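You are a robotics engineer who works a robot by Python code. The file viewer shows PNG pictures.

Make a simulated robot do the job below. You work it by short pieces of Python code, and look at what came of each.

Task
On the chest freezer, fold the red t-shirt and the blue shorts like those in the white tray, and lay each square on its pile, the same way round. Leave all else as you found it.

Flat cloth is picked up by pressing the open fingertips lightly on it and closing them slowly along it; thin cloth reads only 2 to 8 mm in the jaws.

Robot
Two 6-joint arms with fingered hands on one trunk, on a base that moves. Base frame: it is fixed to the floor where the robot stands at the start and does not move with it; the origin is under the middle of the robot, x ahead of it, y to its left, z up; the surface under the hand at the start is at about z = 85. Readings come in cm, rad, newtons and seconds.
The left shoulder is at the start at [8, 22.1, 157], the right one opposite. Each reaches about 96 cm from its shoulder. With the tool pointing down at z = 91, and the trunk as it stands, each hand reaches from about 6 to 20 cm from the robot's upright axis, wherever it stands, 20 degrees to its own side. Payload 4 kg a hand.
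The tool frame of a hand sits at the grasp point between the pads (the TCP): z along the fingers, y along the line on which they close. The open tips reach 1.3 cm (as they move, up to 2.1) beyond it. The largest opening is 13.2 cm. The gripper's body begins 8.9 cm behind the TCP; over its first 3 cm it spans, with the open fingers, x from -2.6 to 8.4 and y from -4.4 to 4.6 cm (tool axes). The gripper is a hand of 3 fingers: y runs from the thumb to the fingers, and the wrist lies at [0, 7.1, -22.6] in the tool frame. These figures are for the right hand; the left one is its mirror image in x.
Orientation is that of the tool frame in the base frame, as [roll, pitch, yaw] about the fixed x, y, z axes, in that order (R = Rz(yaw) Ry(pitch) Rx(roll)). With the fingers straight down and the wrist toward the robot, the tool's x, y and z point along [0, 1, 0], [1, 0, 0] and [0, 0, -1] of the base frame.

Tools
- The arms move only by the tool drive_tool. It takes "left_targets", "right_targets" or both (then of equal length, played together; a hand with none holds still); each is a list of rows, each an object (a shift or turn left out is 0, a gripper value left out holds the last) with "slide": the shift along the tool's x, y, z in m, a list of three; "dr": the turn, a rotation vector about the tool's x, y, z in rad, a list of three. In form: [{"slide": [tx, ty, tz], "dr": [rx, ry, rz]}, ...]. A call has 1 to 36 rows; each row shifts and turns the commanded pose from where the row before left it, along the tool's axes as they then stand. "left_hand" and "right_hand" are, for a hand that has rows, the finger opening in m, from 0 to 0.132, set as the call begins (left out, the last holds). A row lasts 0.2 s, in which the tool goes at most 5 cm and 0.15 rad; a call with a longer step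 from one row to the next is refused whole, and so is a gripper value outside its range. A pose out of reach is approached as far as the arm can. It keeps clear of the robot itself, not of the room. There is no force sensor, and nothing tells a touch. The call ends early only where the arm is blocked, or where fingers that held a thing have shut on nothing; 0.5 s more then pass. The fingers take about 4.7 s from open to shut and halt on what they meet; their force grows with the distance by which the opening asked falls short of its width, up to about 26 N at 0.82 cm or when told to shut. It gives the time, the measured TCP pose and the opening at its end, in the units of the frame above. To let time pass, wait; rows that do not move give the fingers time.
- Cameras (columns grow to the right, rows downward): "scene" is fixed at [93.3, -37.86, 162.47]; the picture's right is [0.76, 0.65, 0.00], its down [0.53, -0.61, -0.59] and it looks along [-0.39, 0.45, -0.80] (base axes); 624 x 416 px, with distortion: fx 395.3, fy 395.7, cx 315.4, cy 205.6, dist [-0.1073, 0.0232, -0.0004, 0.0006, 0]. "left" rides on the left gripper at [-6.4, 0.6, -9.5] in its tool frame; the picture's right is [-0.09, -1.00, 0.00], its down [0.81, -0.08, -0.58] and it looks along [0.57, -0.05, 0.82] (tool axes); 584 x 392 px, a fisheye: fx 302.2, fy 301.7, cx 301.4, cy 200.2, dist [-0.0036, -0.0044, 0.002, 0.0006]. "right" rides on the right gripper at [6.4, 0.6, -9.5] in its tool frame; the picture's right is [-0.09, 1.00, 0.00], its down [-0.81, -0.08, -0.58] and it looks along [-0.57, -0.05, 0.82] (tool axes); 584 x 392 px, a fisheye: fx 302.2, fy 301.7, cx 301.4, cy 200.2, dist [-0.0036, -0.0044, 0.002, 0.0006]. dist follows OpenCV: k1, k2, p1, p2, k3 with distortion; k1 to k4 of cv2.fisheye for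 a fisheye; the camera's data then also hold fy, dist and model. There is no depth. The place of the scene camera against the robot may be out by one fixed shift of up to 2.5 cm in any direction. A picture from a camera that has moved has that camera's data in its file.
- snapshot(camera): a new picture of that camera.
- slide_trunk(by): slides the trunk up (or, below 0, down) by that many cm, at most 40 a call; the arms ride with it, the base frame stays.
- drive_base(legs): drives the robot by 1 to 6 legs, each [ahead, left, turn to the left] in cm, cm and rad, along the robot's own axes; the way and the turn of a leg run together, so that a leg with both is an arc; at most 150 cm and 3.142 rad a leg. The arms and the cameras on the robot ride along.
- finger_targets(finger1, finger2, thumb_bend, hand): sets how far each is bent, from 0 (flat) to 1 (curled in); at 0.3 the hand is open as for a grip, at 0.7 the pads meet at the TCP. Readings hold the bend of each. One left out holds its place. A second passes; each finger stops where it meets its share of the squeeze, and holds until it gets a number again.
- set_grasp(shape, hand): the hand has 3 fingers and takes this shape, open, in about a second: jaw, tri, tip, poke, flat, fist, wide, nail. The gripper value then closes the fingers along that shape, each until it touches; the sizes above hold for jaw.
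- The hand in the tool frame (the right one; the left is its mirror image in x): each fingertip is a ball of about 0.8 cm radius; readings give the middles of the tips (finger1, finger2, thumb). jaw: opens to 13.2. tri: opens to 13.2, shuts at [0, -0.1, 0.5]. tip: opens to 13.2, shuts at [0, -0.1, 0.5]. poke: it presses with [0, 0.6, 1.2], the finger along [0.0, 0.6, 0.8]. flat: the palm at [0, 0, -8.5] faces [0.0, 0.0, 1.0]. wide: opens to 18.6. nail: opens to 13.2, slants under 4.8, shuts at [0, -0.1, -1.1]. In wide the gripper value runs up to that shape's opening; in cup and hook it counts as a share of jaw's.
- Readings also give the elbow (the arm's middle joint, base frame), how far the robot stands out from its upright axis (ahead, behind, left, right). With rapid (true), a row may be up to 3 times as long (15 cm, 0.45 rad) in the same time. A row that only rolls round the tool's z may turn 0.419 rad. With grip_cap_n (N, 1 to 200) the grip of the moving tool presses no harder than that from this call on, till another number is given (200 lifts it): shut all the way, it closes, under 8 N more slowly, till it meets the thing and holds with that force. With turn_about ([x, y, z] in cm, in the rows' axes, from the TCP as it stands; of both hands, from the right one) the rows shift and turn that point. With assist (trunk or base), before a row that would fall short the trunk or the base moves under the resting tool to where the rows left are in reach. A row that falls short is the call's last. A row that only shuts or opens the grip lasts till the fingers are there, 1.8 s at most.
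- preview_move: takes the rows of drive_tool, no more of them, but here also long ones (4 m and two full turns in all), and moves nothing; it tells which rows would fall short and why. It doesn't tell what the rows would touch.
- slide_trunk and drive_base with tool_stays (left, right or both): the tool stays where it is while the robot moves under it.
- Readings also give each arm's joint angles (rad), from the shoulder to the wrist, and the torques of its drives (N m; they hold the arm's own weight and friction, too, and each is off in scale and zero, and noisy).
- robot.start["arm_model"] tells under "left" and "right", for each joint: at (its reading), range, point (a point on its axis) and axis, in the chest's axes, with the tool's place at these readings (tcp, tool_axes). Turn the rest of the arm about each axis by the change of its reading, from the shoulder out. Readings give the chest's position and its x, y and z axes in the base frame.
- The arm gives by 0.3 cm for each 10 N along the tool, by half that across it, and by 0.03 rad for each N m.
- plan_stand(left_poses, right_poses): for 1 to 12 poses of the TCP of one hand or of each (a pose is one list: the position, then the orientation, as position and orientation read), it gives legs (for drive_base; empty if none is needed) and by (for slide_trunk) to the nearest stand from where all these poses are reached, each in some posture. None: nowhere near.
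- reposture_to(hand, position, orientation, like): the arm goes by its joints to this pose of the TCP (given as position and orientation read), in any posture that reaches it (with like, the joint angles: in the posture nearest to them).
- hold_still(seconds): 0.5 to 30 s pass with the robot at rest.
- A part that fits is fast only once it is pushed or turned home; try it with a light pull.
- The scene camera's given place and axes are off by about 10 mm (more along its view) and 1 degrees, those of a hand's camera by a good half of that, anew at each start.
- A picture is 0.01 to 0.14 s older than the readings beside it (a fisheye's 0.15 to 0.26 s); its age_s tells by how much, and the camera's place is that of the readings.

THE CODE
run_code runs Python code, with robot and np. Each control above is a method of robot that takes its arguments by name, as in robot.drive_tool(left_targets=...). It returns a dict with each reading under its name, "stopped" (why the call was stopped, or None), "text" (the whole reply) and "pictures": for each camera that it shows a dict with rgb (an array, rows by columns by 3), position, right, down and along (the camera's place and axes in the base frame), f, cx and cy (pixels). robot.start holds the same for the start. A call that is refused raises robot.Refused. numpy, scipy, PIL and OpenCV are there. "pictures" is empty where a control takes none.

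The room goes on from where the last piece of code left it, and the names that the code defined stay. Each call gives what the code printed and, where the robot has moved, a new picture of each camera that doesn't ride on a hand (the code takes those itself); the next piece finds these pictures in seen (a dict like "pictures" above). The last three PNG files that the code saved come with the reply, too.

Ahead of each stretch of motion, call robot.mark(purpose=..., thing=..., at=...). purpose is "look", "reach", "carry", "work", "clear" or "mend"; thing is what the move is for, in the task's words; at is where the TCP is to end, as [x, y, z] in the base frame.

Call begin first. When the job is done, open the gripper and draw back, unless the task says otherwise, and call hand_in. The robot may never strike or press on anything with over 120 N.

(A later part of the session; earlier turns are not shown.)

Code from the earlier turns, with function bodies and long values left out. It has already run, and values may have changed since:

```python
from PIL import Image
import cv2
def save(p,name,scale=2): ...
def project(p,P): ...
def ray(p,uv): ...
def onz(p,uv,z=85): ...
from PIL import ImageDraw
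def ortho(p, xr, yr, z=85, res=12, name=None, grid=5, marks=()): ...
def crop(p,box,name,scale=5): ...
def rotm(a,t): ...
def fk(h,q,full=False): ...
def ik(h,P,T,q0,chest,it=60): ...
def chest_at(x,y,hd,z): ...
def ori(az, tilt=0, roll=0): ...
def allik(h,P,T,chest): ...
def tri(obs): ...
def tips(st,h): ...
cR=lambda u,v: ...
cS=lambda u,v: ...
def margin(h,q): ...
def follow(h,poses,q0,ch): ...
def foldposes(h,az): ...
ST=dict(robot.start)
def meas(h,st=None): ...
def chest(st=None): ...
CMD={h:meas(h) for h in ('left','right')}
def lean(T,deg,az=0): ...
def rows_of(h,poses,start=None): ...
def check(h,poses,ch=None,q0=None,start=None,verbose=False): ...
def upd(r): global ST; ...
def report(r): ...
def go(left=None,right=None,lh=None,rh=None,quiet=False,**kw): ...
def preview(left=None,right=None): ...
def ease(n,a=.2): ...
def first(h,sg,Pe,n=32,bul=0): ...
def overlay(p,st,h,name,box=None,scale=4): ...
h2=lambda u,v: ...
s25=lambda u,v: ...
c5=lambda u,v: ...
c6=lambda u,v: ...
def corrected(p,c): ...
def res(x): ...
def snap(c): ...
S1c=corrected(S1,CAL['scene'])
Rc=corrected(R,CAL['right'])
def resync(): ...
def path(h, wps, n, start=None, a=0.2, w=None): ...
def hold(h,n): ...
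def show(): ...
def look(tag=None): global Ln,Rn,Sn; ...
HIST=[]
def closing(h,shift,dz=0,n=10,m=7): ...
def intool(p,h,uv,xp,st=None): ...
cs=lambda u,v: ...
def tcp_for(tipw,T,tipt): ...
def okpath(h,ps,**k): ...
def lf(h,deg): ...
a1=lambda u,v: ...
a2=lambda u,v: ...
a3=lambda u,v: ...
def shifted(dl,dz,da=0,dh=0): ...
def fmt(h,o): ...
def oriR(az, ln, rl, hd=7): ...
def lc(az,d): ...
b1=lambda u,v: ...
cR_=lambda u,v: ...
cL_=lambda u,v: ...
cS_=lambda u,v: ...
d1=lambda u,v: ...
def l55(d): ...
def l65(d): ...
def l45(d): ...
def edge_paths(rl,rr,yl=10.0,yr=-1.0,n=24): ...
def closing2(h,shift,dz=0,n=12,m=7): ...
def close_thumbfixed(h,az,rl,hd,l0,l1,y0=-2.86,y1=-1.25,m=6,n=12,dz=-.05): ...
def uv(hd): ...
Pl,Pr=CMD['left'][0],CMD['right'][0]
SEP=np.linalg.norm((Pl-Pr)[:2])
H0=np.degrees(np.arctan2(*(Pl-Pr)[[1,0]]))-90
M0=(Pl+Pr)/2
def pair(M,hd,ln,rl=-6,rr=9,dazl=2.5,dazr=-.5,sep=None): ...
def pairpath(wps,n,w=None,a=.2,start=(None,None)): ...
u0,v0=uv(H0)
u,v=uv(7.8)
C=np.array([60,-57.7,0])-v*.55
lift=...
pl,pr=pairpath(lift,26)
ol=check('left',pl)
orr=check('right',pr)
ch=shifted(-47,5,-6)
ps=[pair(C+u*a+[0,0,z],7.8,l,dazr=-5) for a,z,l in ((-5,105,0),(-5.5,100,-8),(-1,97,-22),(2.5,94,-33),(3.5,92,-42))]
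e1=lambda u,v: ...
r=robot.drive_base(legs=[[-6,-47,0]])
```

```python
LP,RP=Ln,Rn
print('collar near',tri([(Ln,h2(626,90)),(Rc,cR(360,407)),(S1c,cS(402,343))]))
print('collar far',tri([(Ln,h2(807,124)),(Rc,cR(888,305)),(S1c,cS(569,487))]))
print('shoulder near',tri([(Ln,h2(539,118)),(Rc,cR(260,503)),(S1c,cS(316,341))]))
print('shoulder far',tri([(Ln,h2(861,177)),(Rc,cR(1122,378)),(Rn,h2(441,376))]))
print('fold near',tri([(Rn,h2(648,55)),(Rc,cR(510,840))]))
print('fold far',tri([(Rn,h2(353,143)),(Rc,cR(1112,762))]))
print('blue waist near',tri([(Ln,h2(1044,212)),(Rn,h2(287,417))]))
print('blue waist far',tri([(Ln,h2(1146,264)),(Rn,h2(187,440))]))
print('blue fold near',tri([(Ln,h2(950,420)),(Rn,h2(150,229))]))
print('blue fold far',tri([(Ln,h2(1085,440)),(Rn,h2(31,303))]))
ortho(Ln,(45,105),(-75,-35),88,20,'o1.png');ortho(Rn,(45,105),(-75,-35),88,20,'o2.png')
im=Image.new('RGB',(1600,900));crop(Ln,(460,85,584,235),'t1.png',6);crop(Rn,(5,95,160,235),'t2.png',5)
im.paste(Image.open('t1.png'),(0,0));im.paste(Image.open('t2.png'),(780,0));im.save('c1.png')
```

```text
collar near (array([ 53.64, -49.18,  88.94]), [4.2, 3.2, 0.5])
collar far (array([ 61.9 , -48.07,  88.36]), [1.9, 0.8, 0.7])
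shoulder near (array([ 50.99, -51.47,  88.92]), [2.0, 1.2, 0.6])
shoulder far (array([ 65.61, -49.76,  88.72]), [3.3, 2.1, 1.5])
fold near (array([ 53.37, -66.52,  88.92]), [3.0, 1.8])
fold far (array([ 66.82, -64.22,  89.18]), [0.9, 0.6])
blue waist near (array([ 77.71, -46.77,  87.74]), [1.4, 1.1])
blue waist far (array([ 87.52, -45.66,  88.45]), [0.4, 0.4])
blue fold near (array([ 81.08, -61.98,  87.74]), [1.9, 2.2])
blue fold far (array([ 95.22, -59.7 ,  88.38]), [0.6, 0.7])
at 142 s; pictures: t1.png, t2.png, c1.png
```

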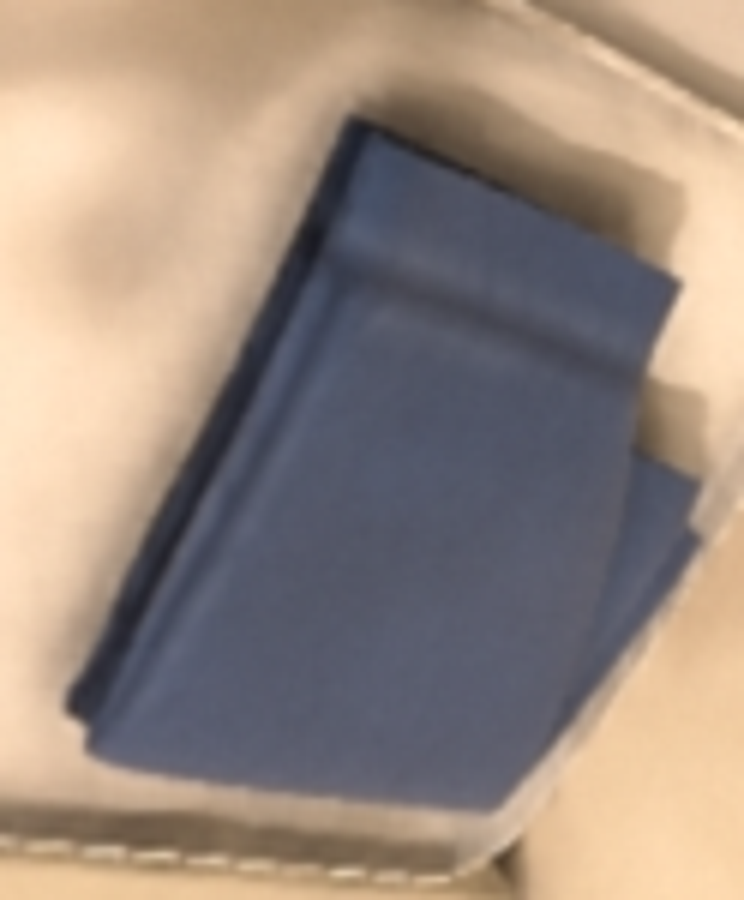

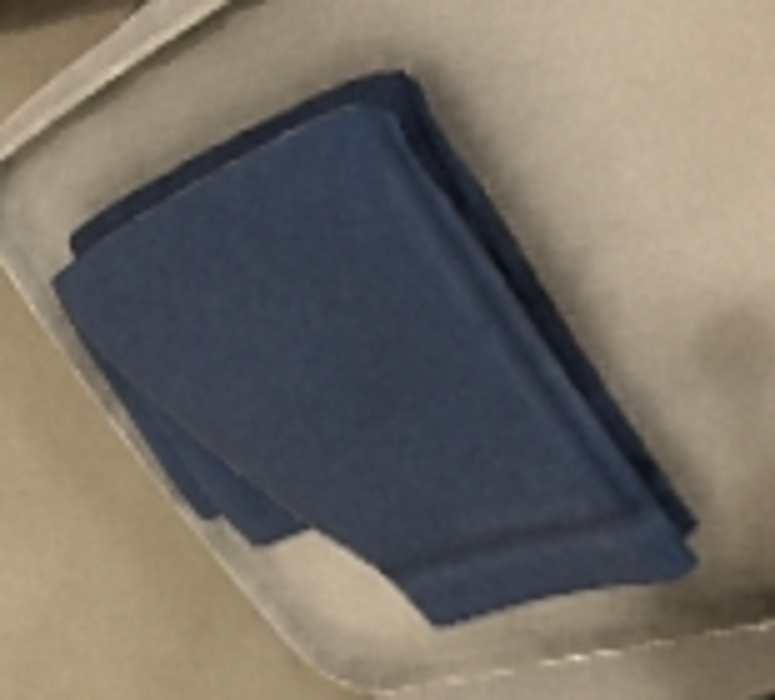

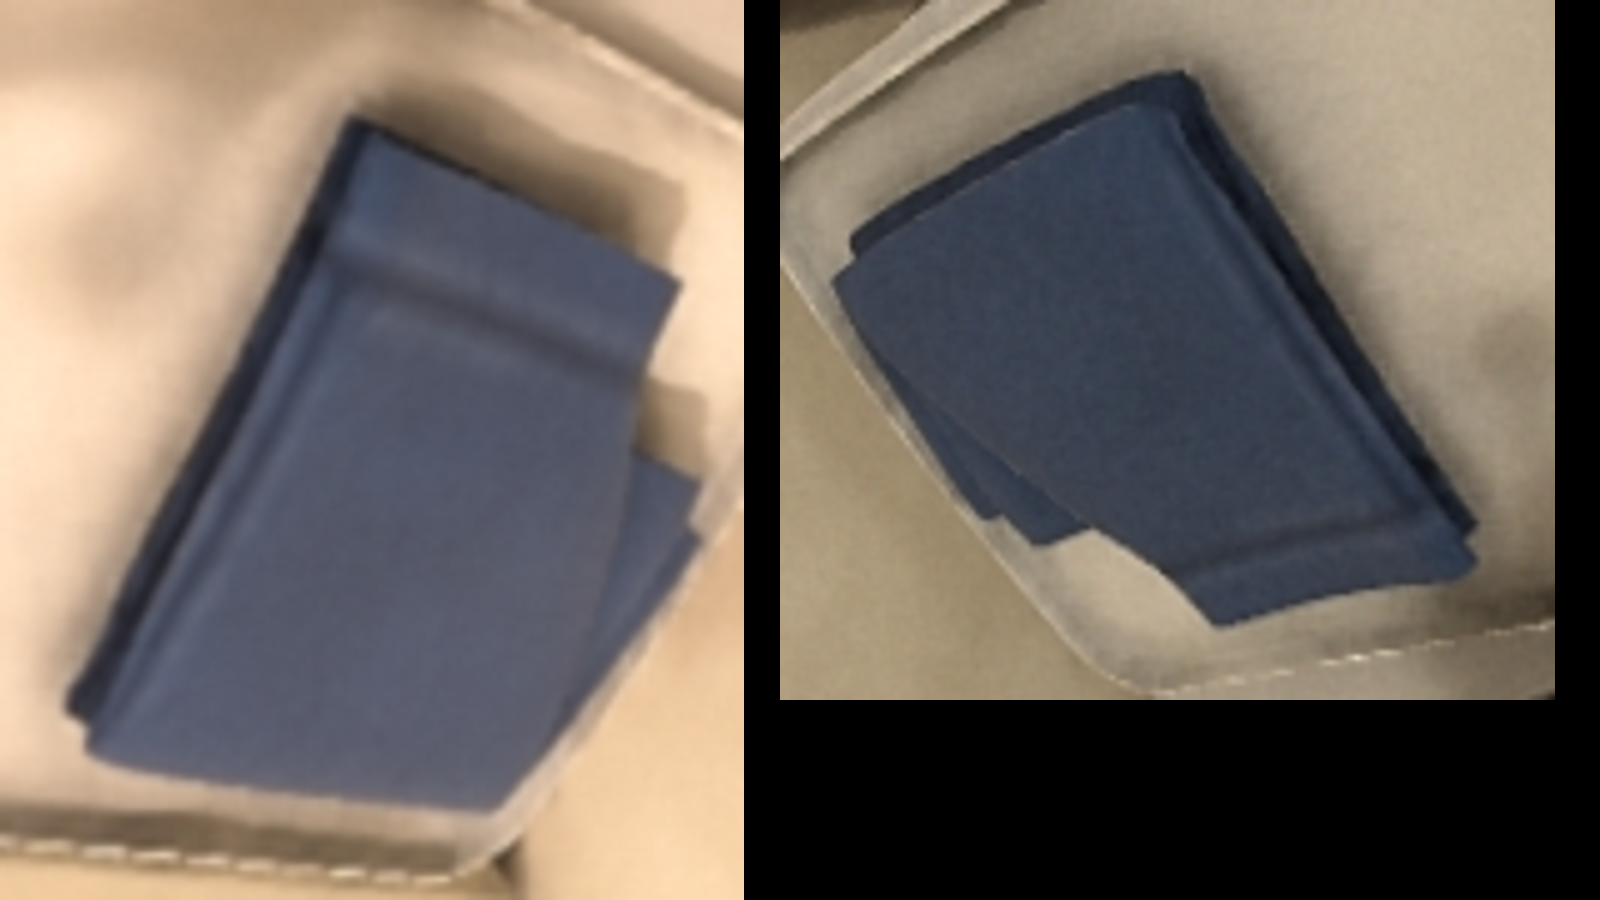

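```python
u,v=uv(7.8)
def W(a,b,z): return u*a+v*b+np.array([0,0,z])
def UV(P): P=np.asarray(P,float); return np.stack([P@u,P@v,P[...,2]],-1)
print(UV(CMD['left'][0]),UV(CMD['right'][0]))
pl,pr=pairpath([pair(W(44.5,-65.4,104),7.8,-18,dazr=-5),pair(W(44,-65.6,102.3),7.8,-34,dazr=-5)],12,w=[1,1])
robot.mark(purpose='carry',thing='red t-shirt',at=list(W(54.6,-71.4,91.8)))
if okpath('left',pl) and okpath('right',pr):
    r=go(pl,pr);show()
look();crop(Sn,(0,280,200,416),'c1.png',6)
```

```text
[ 46.76 -58.55 105.39] [ 46.65 -70.22 105.47]
left n 12 maxerr 0.000 margin 0.07 j6 row11 step 0.7cm 0.067rad dq 0.05 qend [-0.44  0.2   0.    1.87  0.02 -1.94 -2.64]
right n 12 maxerr 0.000 margin 0.00 j4 row0 step 0.7cm 0.065rad dq 0.06 qend [-0.23  0.12  0.    1.96  0.08 -1.96 -2.8 ]
t 145.8 stopped None
  left [ 51.7  -53.42 102.29] err [-0.   -0.19 -0.01] rot 0.005 open 0.0
  right [ 53.3  -64.96 102.23] err [ 0.01 -0.15 -0.07] rot 0.003 open 0.08
left [[-1.2, 0.78, 0.82], [1.2, 0.68, 0.67], [0.03, -1.26, 0.47]] [0.69, 0.7, 0.69] [1.16, 10.62, -0.61, 8.67, -0.06, -0.23, -0.14] tipz [101.95 102.21 101.2 ]
right [[1.24, 0.72, 0.63], [-1.24, 0.66, 0.66], [0.01, -1.47, 0.42]] [0.7, 0.7, 0.67] [-0.51, 8.2, -1.73, 6.72, -0.03, -0.06, 0.19] tipz [101.98 102.19 101.06]
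at 146 s; pictures: scene, left.png, right.png, c1.png
```

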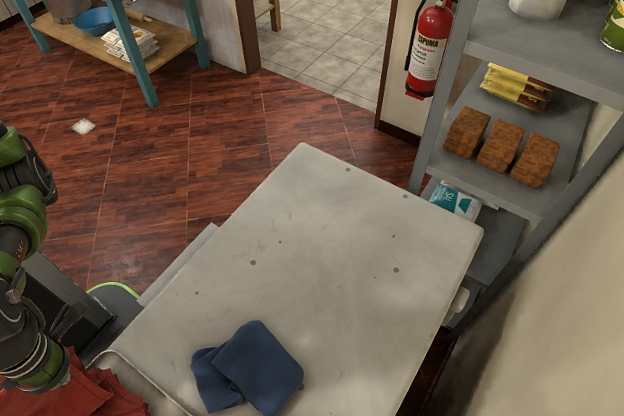

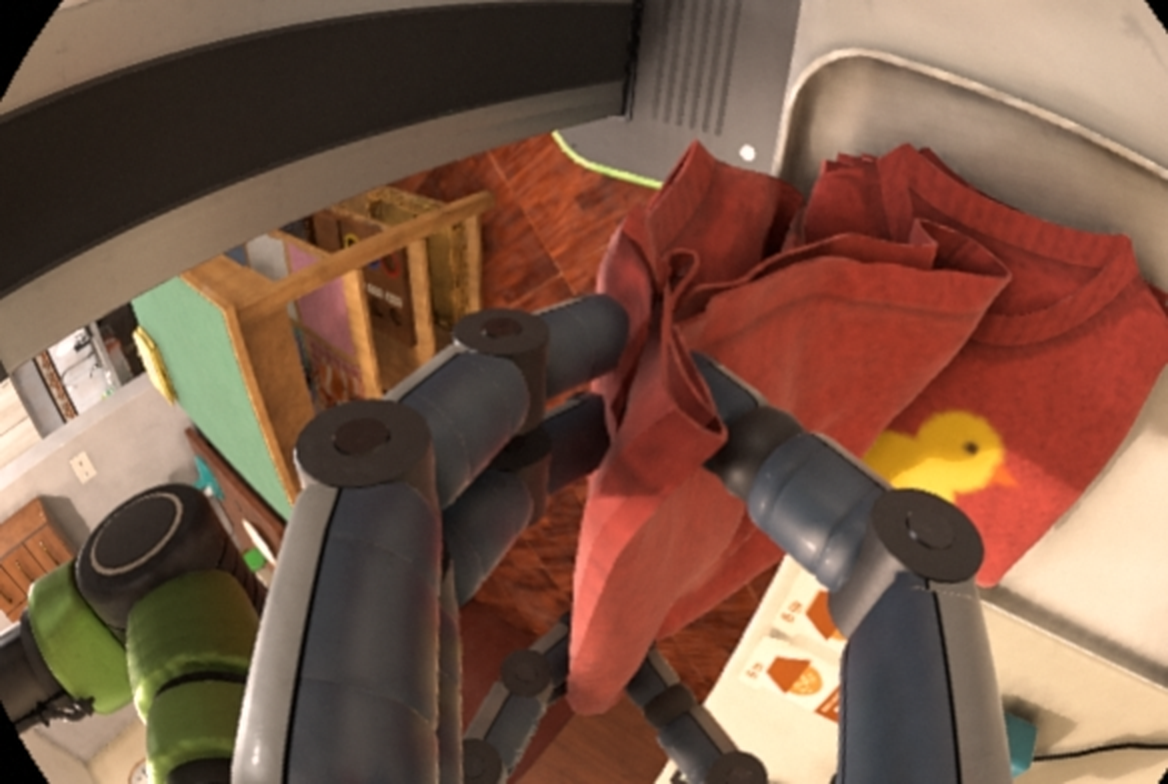

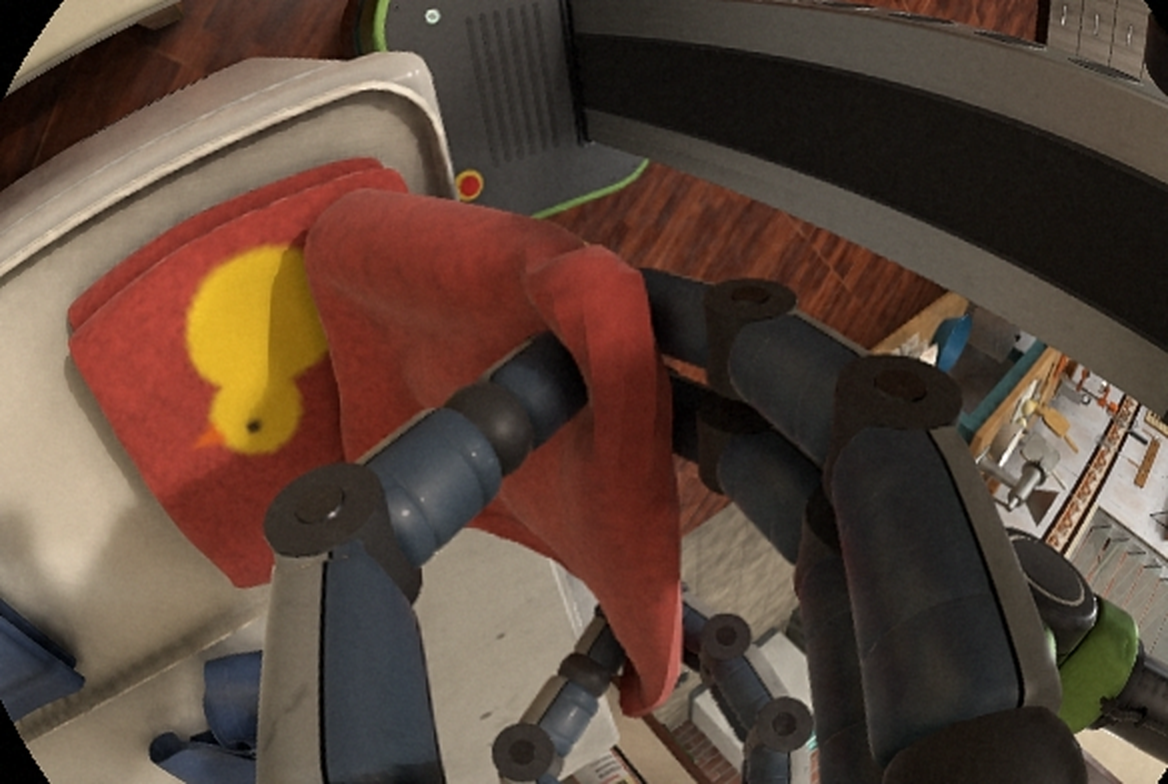

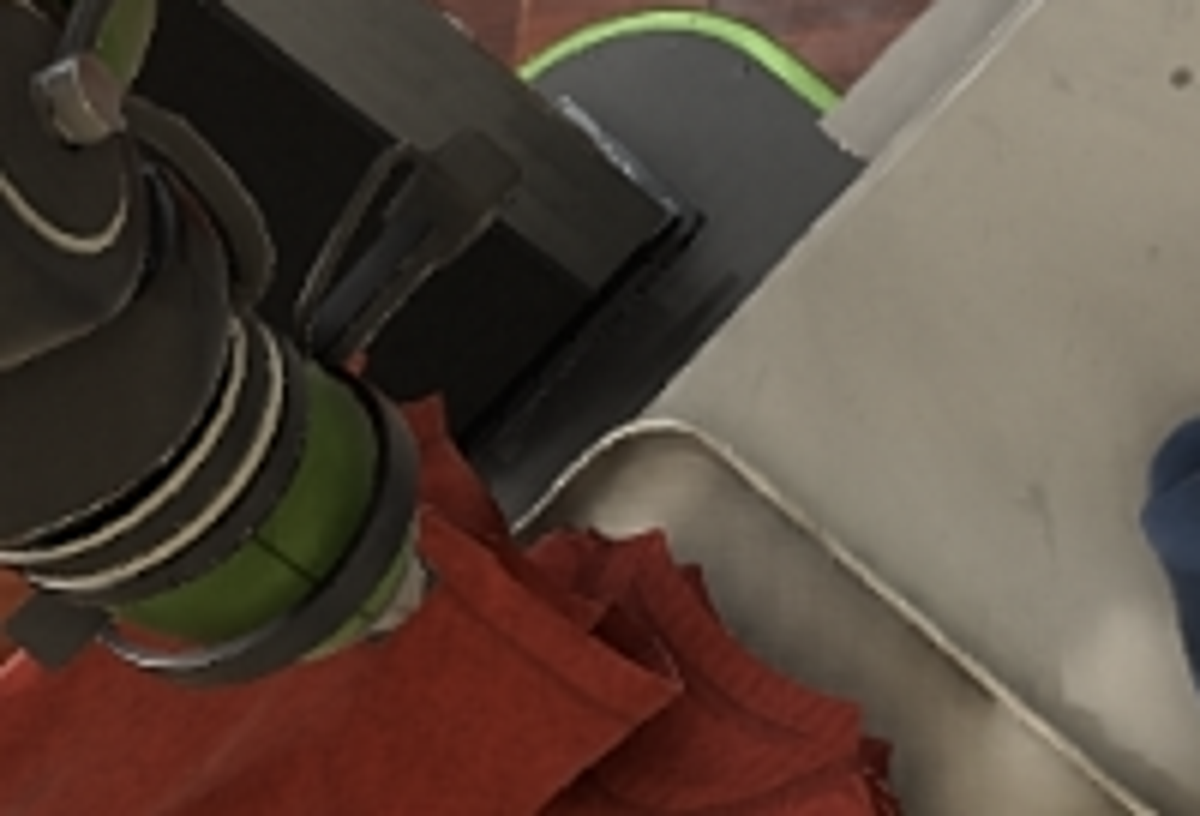

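```python
f1=lambda u_,v_:np.array([(u_+.5)/6-.5,280+(v_+.5)/6-.5])
def T_(obs): X,e=tri(obs); return UV(X),e
print('hem corner',T_([(Sn,f1(682,688)),(Ln,h2(1010,272))]))
print('collar tip',T_([(Sn,f1(440,395)),(Ln,h2(696,141))]))
print('flap corner',T_([(Sn,f1(655,635)),(Ln,h2(917,218))]))
print('pile tips',T_([(Sn,f1(662,532)),(Ln,h2(908,144))]),T_([(Sn,f1(858,708)),(Ln,h2(1128,236))]))
o=Rn['position'];d=ray(Rn,[h2(305,240),h2(345,192)])
for z in (89,90,91,92): print(z,UV(o+d*((z-o[2])/d[:,2])[:,None]).ravel())
crop(Ln,(290,50,584,250),'c1.png',5)
```

```text
hem corner (array([ 50.93, -58.55,  90.13]), [0.1, 0.2])
collar tip (array([ 40.84, -56.88,  94.12]), [0.1, 0.4])
flap corner (array([ 47.33, -58.7 ,  86.93]), [1.6, 3.2])
pile tips (array([ 46.29, -56.05,  88.76]), [0.2, 0.3]) (array([ 54.76, -56.  ,  88.38]), [0.5, 1.1])
89 [ 48.03 -71.94  89.    46.12 -73.    89.  ]
90 [ 48.08 -72.28  90.    46.26 -73.3   90.  ]
91 [ 48.13 -72.63  91.    46.4  -73.59  91.  ]
92 [ 48.17 -72.98  92.    46.53 -73.89  92.  ]
at 146 s; pictures: c1.png
```

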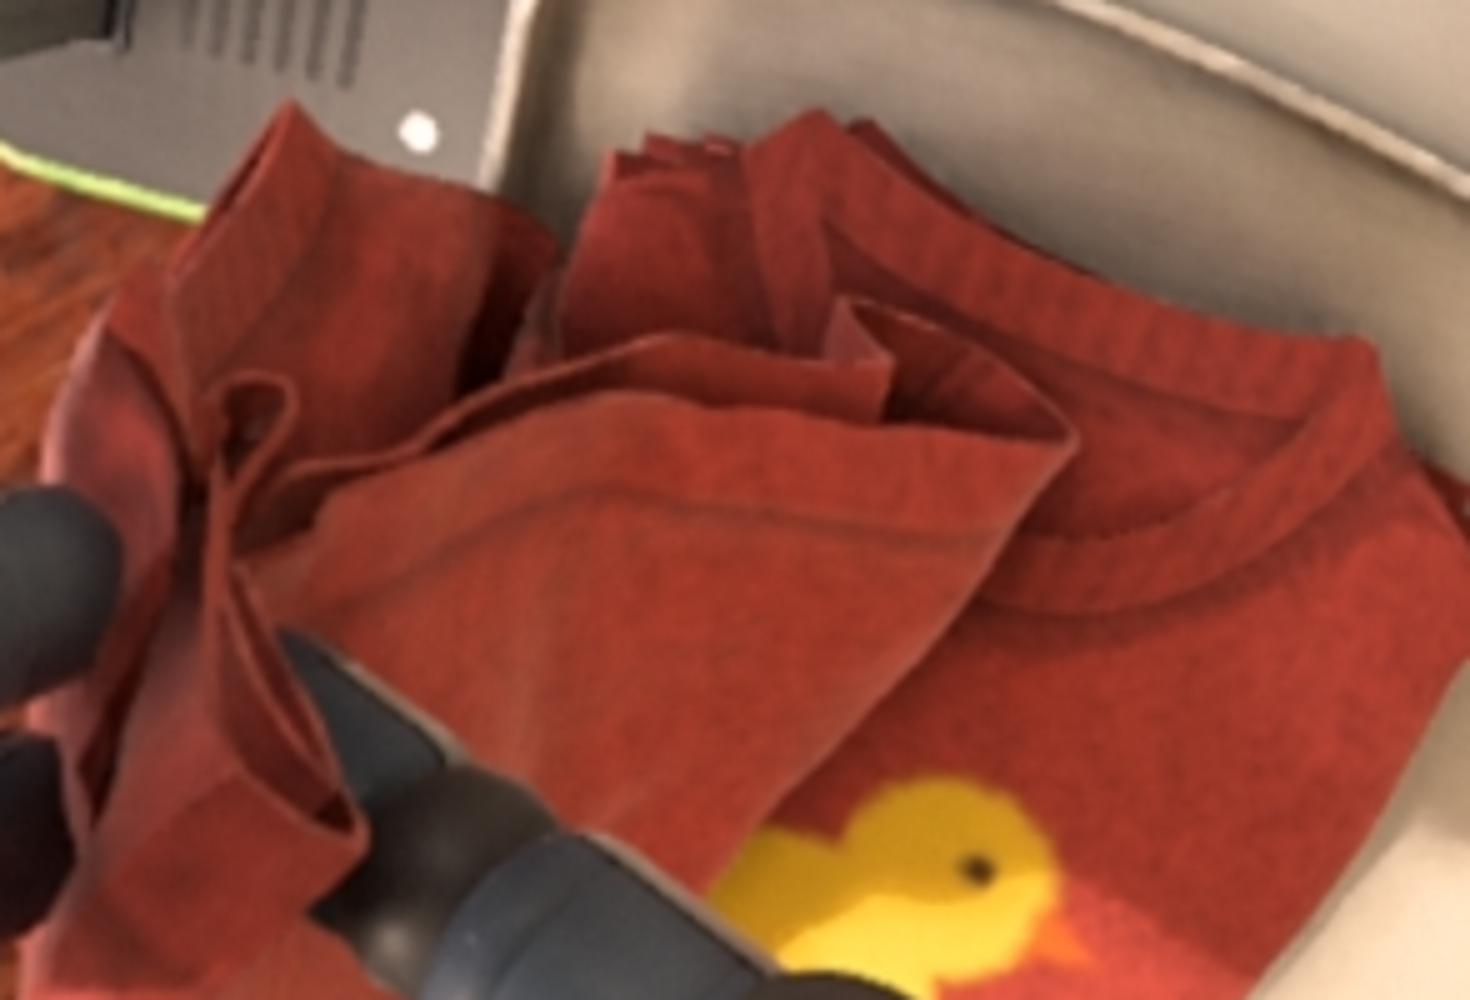

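```python
robot.mark(purpose='carry',thing='red t-shirt',at=list(W(38.5,-71.3,101)))
r=robot.slide_trunk(by=4);upd(r);resync()
pl,pr=pairpath([pair(W(40,-65.4,105.3),7.8,-26,dazr=-5),pair(W(38.3,-65.4,103),7.8,-27,dazr=-5),pair(W(38.5,-65.4,100.6),7.8,-30,dazr=-5)],12)
if okpath('left',pl) and okpath('right',pr):
    r=go(pl,pr);show()
look();crop(Sn,(0,280,200,416),'c1.png',6)
```

```text
left n 12 maxerr 0.000 margin 0.07 j6 row0 step 1.1cm 0.032rad dq 0.05 qend [-0.51 -0.02  0.    1.97 -0.02 -1.76 -2.58]
right n 12 maxerr 0.000 margin 0.05 j6 row0 step 1.1cm 0.032rad dq 0.05 qend [-0.29 -0.1   0.    2.05  0.05 -1.76 -2.76]
t 150.4 stopped None
  left [ 46.19 -53.78 100.69] err [-0.04  0.    0.09] rot 0.008 open 0.0
  right [ 47.78 -65.32 100.64] err [-0.03  0.04  0.04] rot 0.004 open 0.08
left [[-1.2, 0.78, 0.82], [1.2, 0.68, 0.67], [0.03, -1.26, 0.47]] [0.69, 0.7, 0.69] [0.86, 7.65, -0.57, 8.96, 0.01, -0.19, -0.08] tipz [100.28 100.56  99.65]
right [[1.24, 0.72, 0.63], [-1.24, 0.66, 0.66], [0.01, -1.47, 0.42]] [0.7, 0.7, 0.67] [1.06, 3.28, -1.19, 8.05, -0.05, -0.05, 0.14] tipz [100.32 100.55  99.54]
at 152 s; pictures: scene, left.png, right.png, c1.png
```

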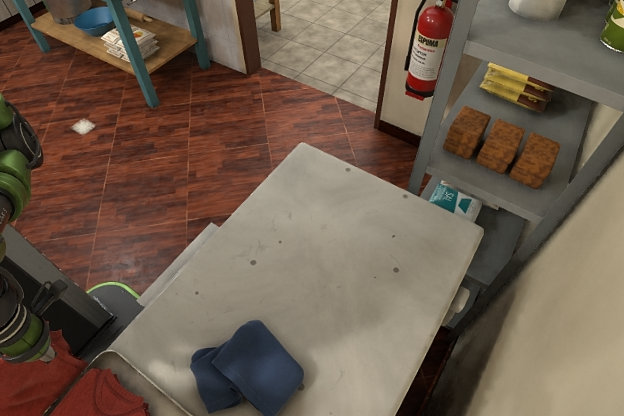

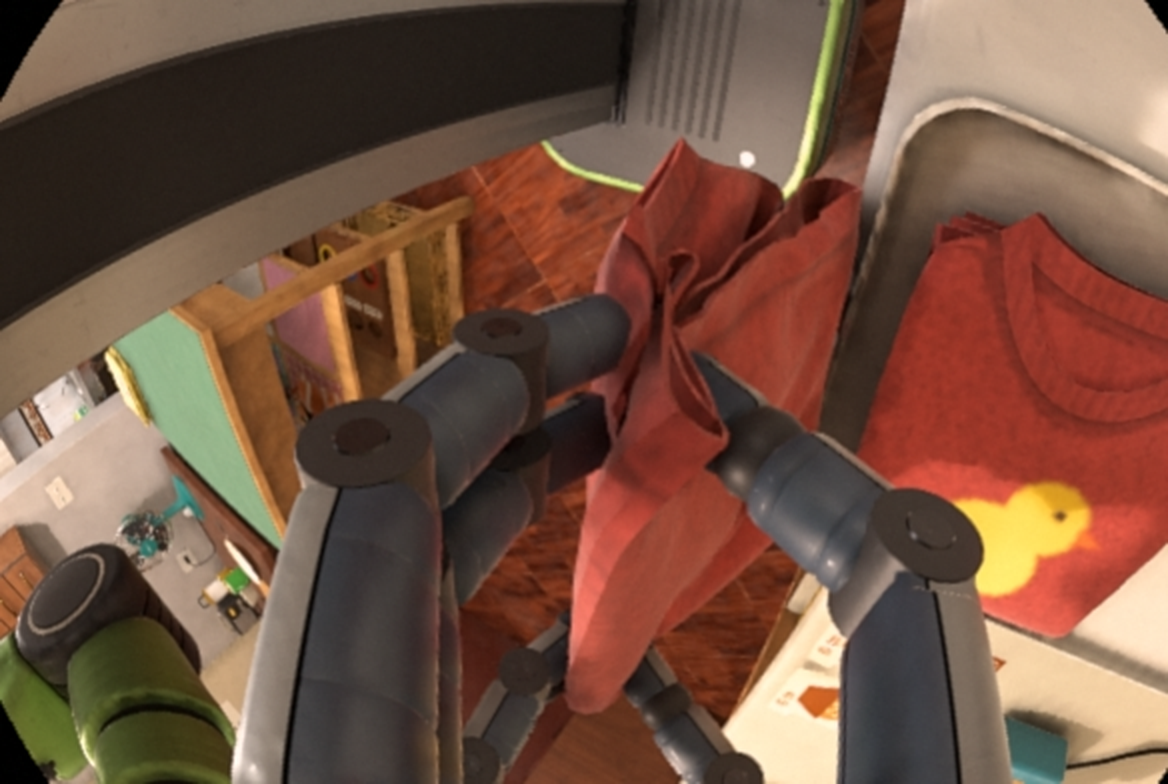

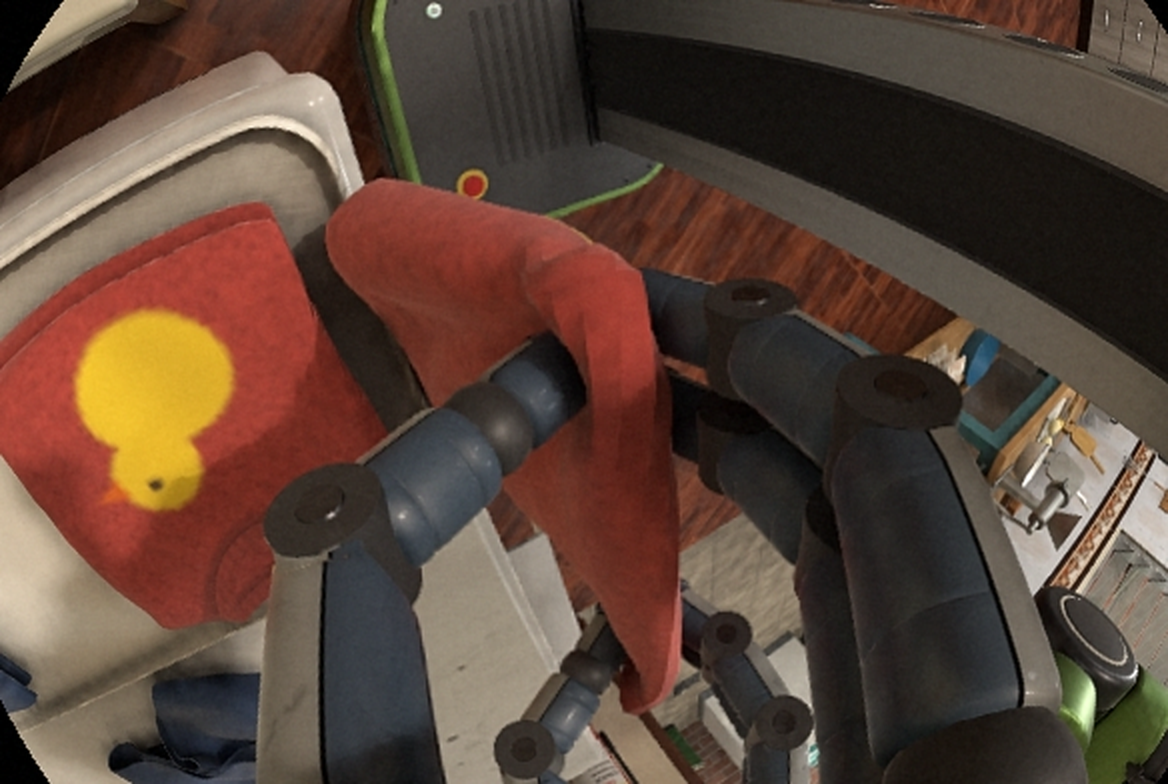

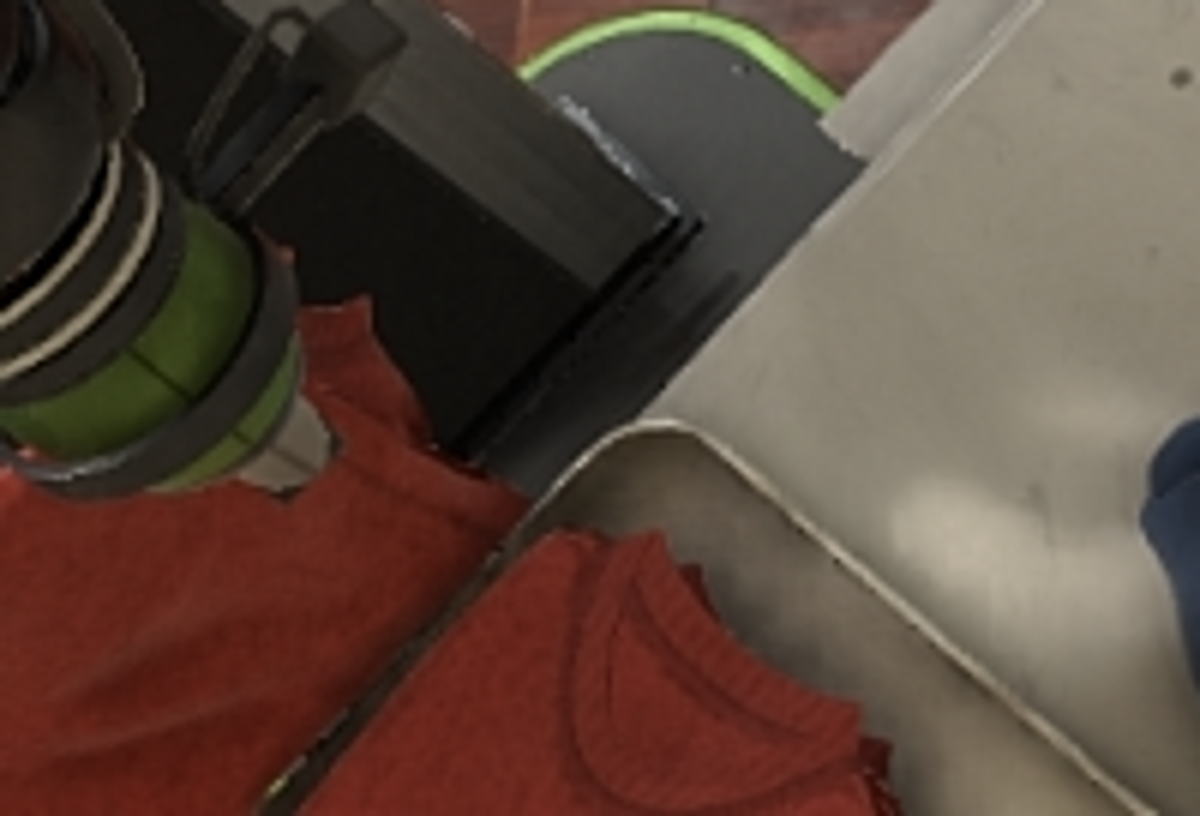

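```python
pl,pr=pairpath([pair(W(40.8,-65.2,99.4),7.8,-32,dazr=-5),pair(W(46,-65.1,98.8),7.8,-37,dazr=-5),pair(W(50.3,-65.1,96.6),7.8,-41,dazr=-5),pair(W(53,-65.1,94.2),7.8,-44,dazr=-5)],18)
robot.mark(purpose='carry',thing='red t-shirt',at=list(W(55,-71,91.8)))
if okpath('left',pl) and okpath('right',pr):
    r=go(pl,pr);show()
look();crop(Sn,(0,280,200,416),'c1.png',6)
```

```text
left n 18 maxerr 0.000 margin 0.22 j7 row17 step 1.2cm 0.019rad dq 0.08 qend [-0.33  0.48  0.    1.05  0.1  -1.57 -2.78]
right n 18 maxerr 0.000 margin 0.11 j7 row17 step 1.2cm 0.019rad dq 0.08 qend [-0.19  0.42  0.    1.15  0.11 -1.61 -2.89]
t 156.1 stopped None
  left [ 60.52 -51.48  94.2 ] err [-0.03  0.04 -0.  ] rot 0.007 open 0.0
  right [ 62.13 -63.05  94.22] err [-0.01  0.04  0.02] rot 0.006 open 0.05
left [[-1.2, 0.78, 0.82], [1.2, 0.68, 0.67], [0.03, -1.26, 0.47]] [0.69, 0.7, 0.69] [0.68, 15.87, -0.61, 8.58, -0.06, -0.21, -0.13] tipz [94.07 94.29 92.99]
right [[1.24, 0.72, 0.63], [-1.24, 0.66, 0.66], [0.01, -1.47, 0.42]] [0.7, 0.7, 0.67] [1.28, 13.54, -1.6, 7.1, -0.1, -0.21, 0.05] tipz [94.15 94.34 92.89]
at 157 s; pictures: scene, left.png, right.png, c1.png
```

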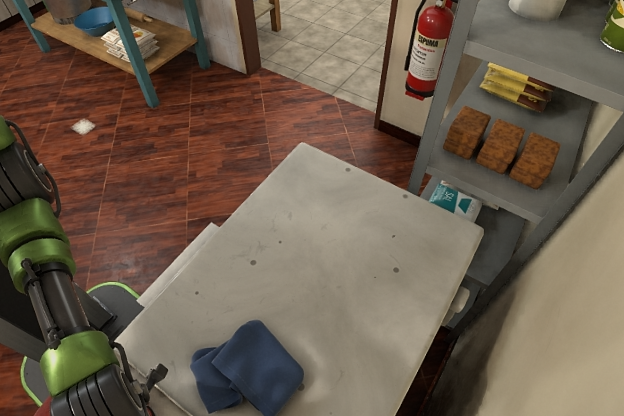

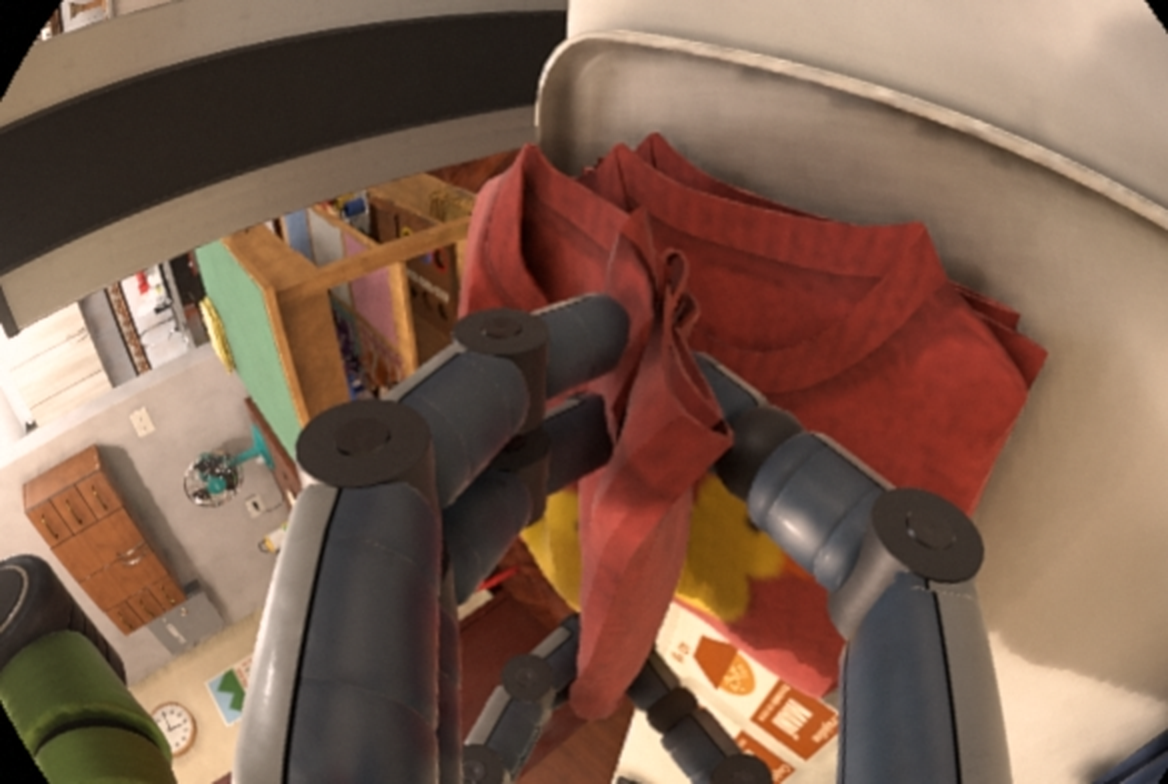

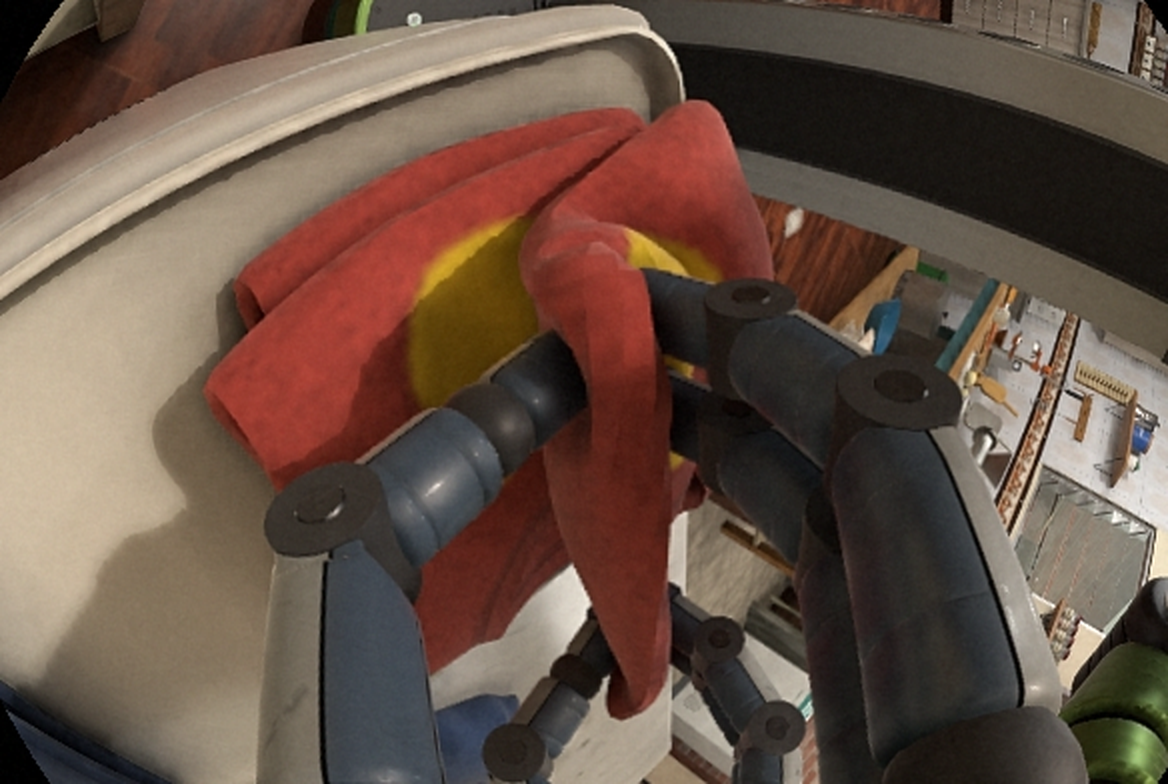

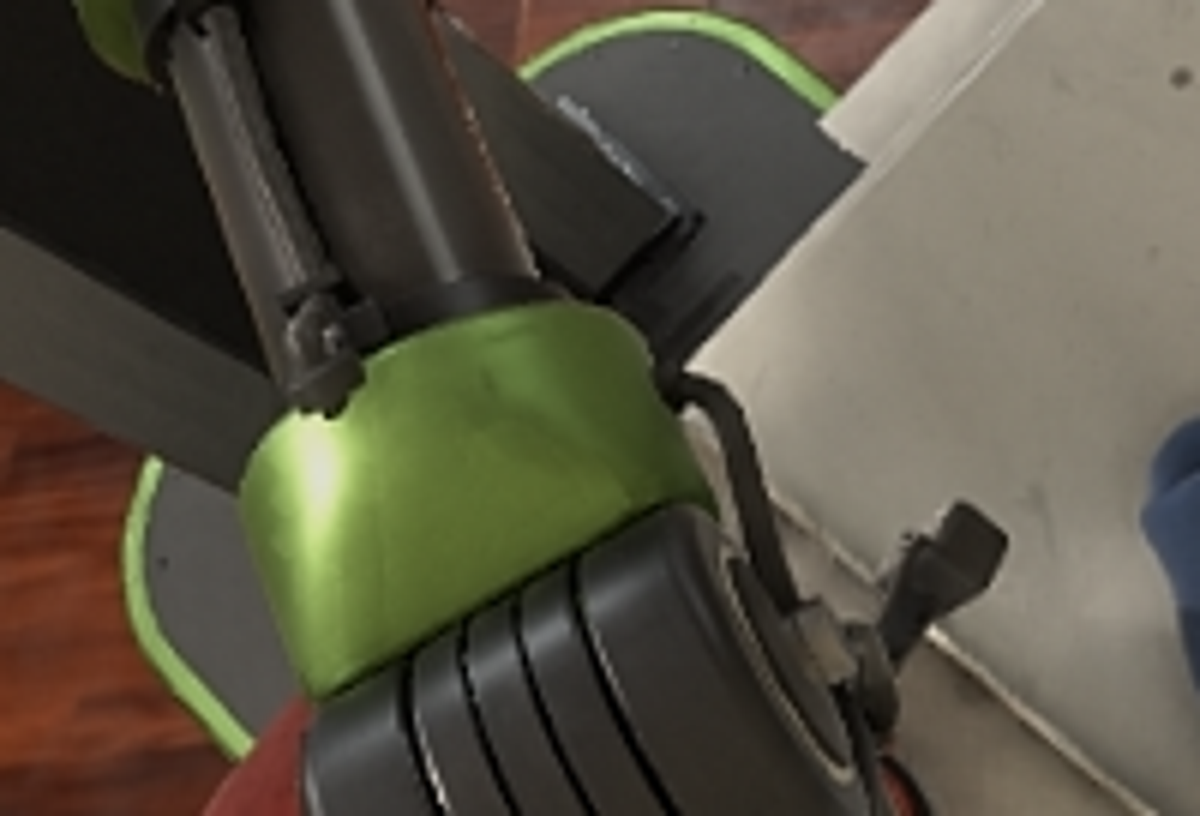

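```python
for z in (89,90,91,92): print(z,'R',UV(onz(Rn,[h2(648,124),h2(697,100),h2(724,115)],z))[:,:2].ravel(),'L',UV(onz(Ln,[h2(528,144),h2(480,190),h2(580,178),h2(620,144)],z))[:,:2].ravel())
print(UV(onz(Rn,[h2(204,390),h2(640,118)],88.6)),UV(onz(Ln,[h2(923,223),h2(1030,390)],88.6)))
```

```text
89 R [ 46.17 -73.54  43.74 -73.82  42.22 -72.99] L [ 43.73 -57.    41.02 -59.31  46.16 -57.55  47.63 -56.15]
90 R [ 47.29 -73.95  45.06 -74.21  43.67 -73.45] L [ 44.93 -56.58  42.45 -58.7   47.17 -57.09  48.52 -55.8 ]
91 R [ 48.41 -74.36  46.38 -74.59  45.12 -73.9 ] L [ 46.14 -56.17  43.87 -58.1   48.17 -56.63  49.4  -55.46]
92 R [ 49.52 -74.77  47.7  -74.98  46.56 -74.36] L [ 47.34 -55.75  45.3  -57.49  49.18 -56.17  50.29 -55.11]
[[ 59.95 -72.15  88.6 ]
 [ 46.07 -73.65  88.6 ]] [[ 55.88 -55.52  88.6 ]
 [ 59.47 -57.82  88.6 ]]
at 157 s; pictures: none, as the robot has not moved
```

```python
def orthoUV(p,ur,vr,z,res=20,grid=5):
    Wd=int((vr[1]-vr[0])*res);H=int((ur[1]-ur[0])*res)
    A,B=np.meshgrid(ur[1]-(np.arange(H)+.5)/res,vr[1]-(np.arange(Wd)+.5)/res,indexing='ij')
    P=A[...,None]*u+B[...,None]*v+np.array([0,0,z]);q=project(p,P).astype(np.float32)
    im=Image.fromarray(cv2.remap(p['rgb'],q[...,0],q[...,1],cv2.INTER_CUBIC));d=ImageDraw.Draw(im,'RGBA')
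    for x in range(int(np.ceil(ur[0]/grid)*grid),int(ur[1])+1,grid):
        r_=(ur[1]-x)*res;d.line([(0,r_),(Wd,r_)],fill=(0,255,255,80));d.text((2,r_+1),str(x),fill=(255,255,0))
    for y in range(int(np.ceil(vr[0]/grid)*grid),int(vr[1])+1,grid):
        c=(vr[1]-y)*res;d.line([(c,0),(c,H)],fill=(0,255,255,80));d.text((c+2,2),str(y),fill=(255,255,0))
    return im
def sheet(ims,cols,name):
    w=max(i.width for i in ims);h=max(i.height for i in ims);rows=(len(ims)+cols-1)//cols
    o=Image.new('RGB',(w*cols,h*rows))
    for k_,i in enumerate(ims): o.paste(i,((k_%cols)*w,(k_//cols)*h))
    o.save(name)
ims=[orthoUV(HIST[k_][c],(38,66),(-80,-50),88.6,17) for c in (2,1) for k_ in (-4,-2,-1)]
sheet(ims,3,'c1.png')
```

```text
at 157 s; pictures: c1.png
```

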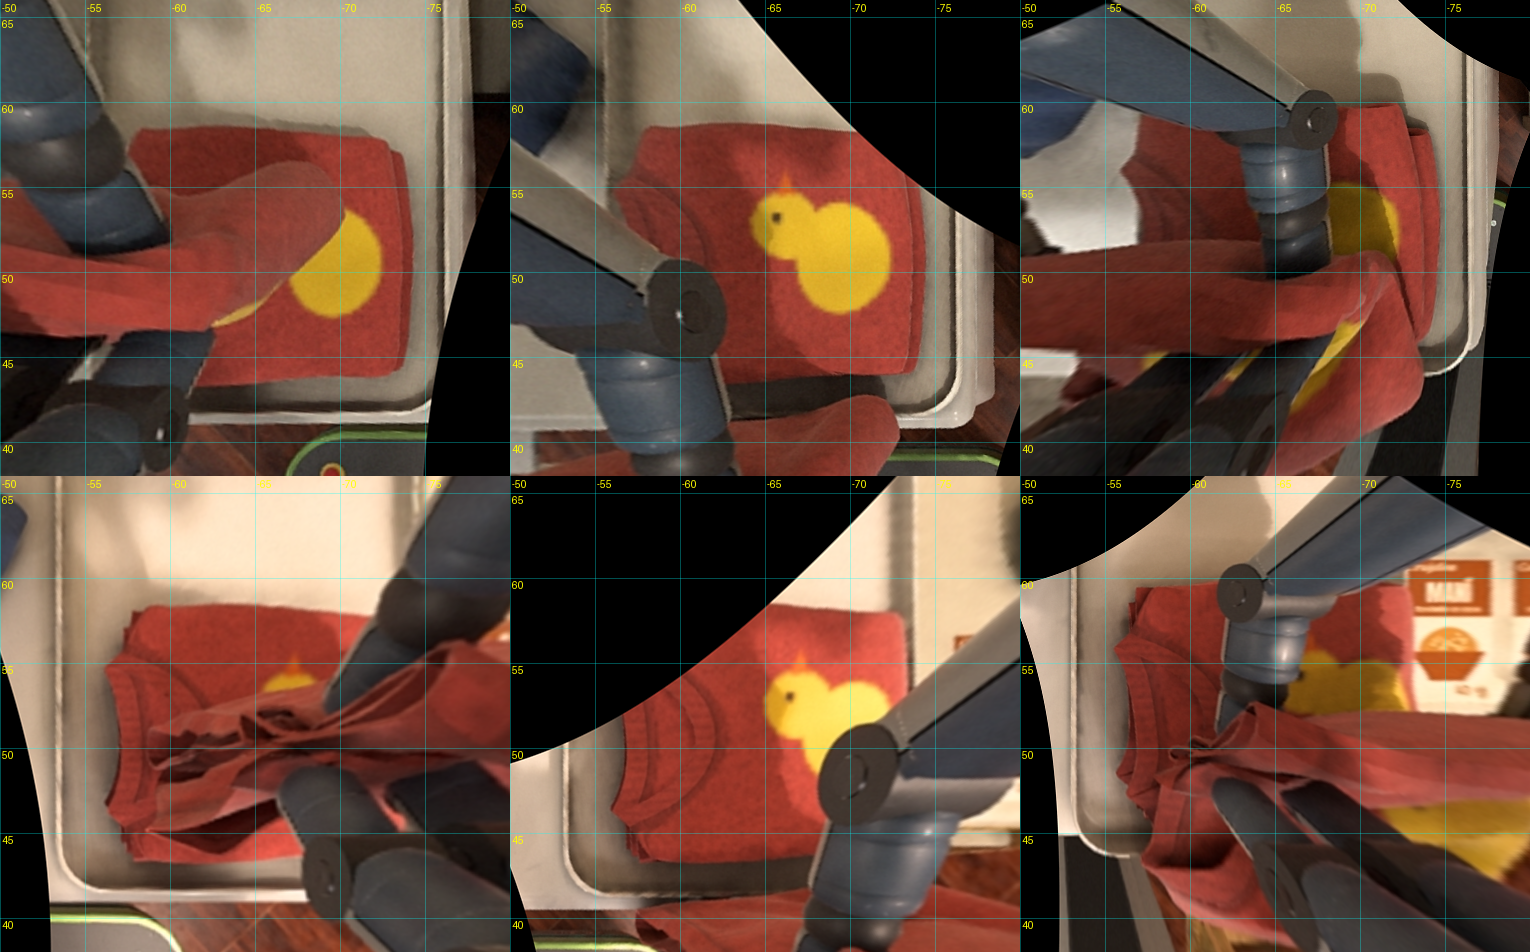

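```python
pl,pr=pairpath([pair(W(54.4,-64.9,92.7),7.8,-47,dazr=-6),pair(W(55.0,-64.9,91.5),7.8,-49,dazr=-6)],8)
robot.mark(purpose='carry',thing='red t-shirt',at=list(pr[-1][0]))
def relpath(h,k=1.3,fw=2.0,out=3.2,n1=7,n2=9,ln=-40):
    P,T=CMD[h]
    a=[(P+T[:,1]*k*min(1,(i+1)/5)+u*fw*((i+1)/n1)**2,T) for i in range(n1)]
    T2=lean(T,8,7.8)
    a+=path(h,[(a[-1][0]+u*2.4+[0,0,.7],T),(a[-1][0]+u*out+[0,0,4.5],T2)],n2,start=a[-1])
    return a
if okpath('left',pl) and okpath('right',pr):
    r=go(pl,pr);show()
    look();La,Ra=Ln,Rn
    im=Image.fromarray(np.hstack([La['rgb'],Ra['rgb']]));im.resize((1752,588),Image.LANCZOS).save('c1.png')
    a=relpath('left');b=relpath('right')
    robot.mark(purpose='clear',thing='red t-shirt',at=list(b[-1][0]))
    if okpath('left',a) and okpath('right',b): r=go(a,b,3.4,3.4,grip_cap_n=200);show()
look()
```

```text
left n 8 maxerr 0.000 margin 0.17 j7 row7 step 0.5cm 0.014rad dq 0.08 qend [-0.31  0.68  0.    0.6   0.12 -1.4  -2.83]
right n 8 maxerr 0.000 margin 0.09 j7 row7 step 0.5cm 0.014rad dq 0.07 qend [-0.19  0.59  0.    0.76  0.12 -1.49 -2.91]
t 159.8 stopped None
  left [ 62.46 -51.04  91.55] err [-0.05  0.01  0.05] rot 0.004 open 0.0
  right [ 64.08 -62.57  91.59] err [-0.01  0.05  0.09] rot 0.008 open 0.05
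left [[-1.2, 0.78, 0.82], [1.19, 0.63, 0.66], [0.0, -1.24, 0.52]] [0.69, 0.7, 0.69] [0.52, 17.36, -0.57, 7.85, -0.18, -0.16, -0.15] tipz [91.52 91.68 90.27]
right [[1.21, 0.83, 0.56], [-1.24, 0.66, 0.66], [0.01, -1.47, 0.42]] [0.7, 0.7, 0.67] [0.87, 14.58, -1.12, 6.42, -0.22, 0.24, -0.03] tipz [91.76 91.77 90.2 ]
left n 16 maxerr 0.012 margin -0.01 j4 row10 step 1.0cm 0.032rad dq 0.18 qend [-0.3   0.64  0.    0.87  0.08 -1.51 -2.82]
at 162 s; pictures: scene, c1.png, left.png, right.png
```

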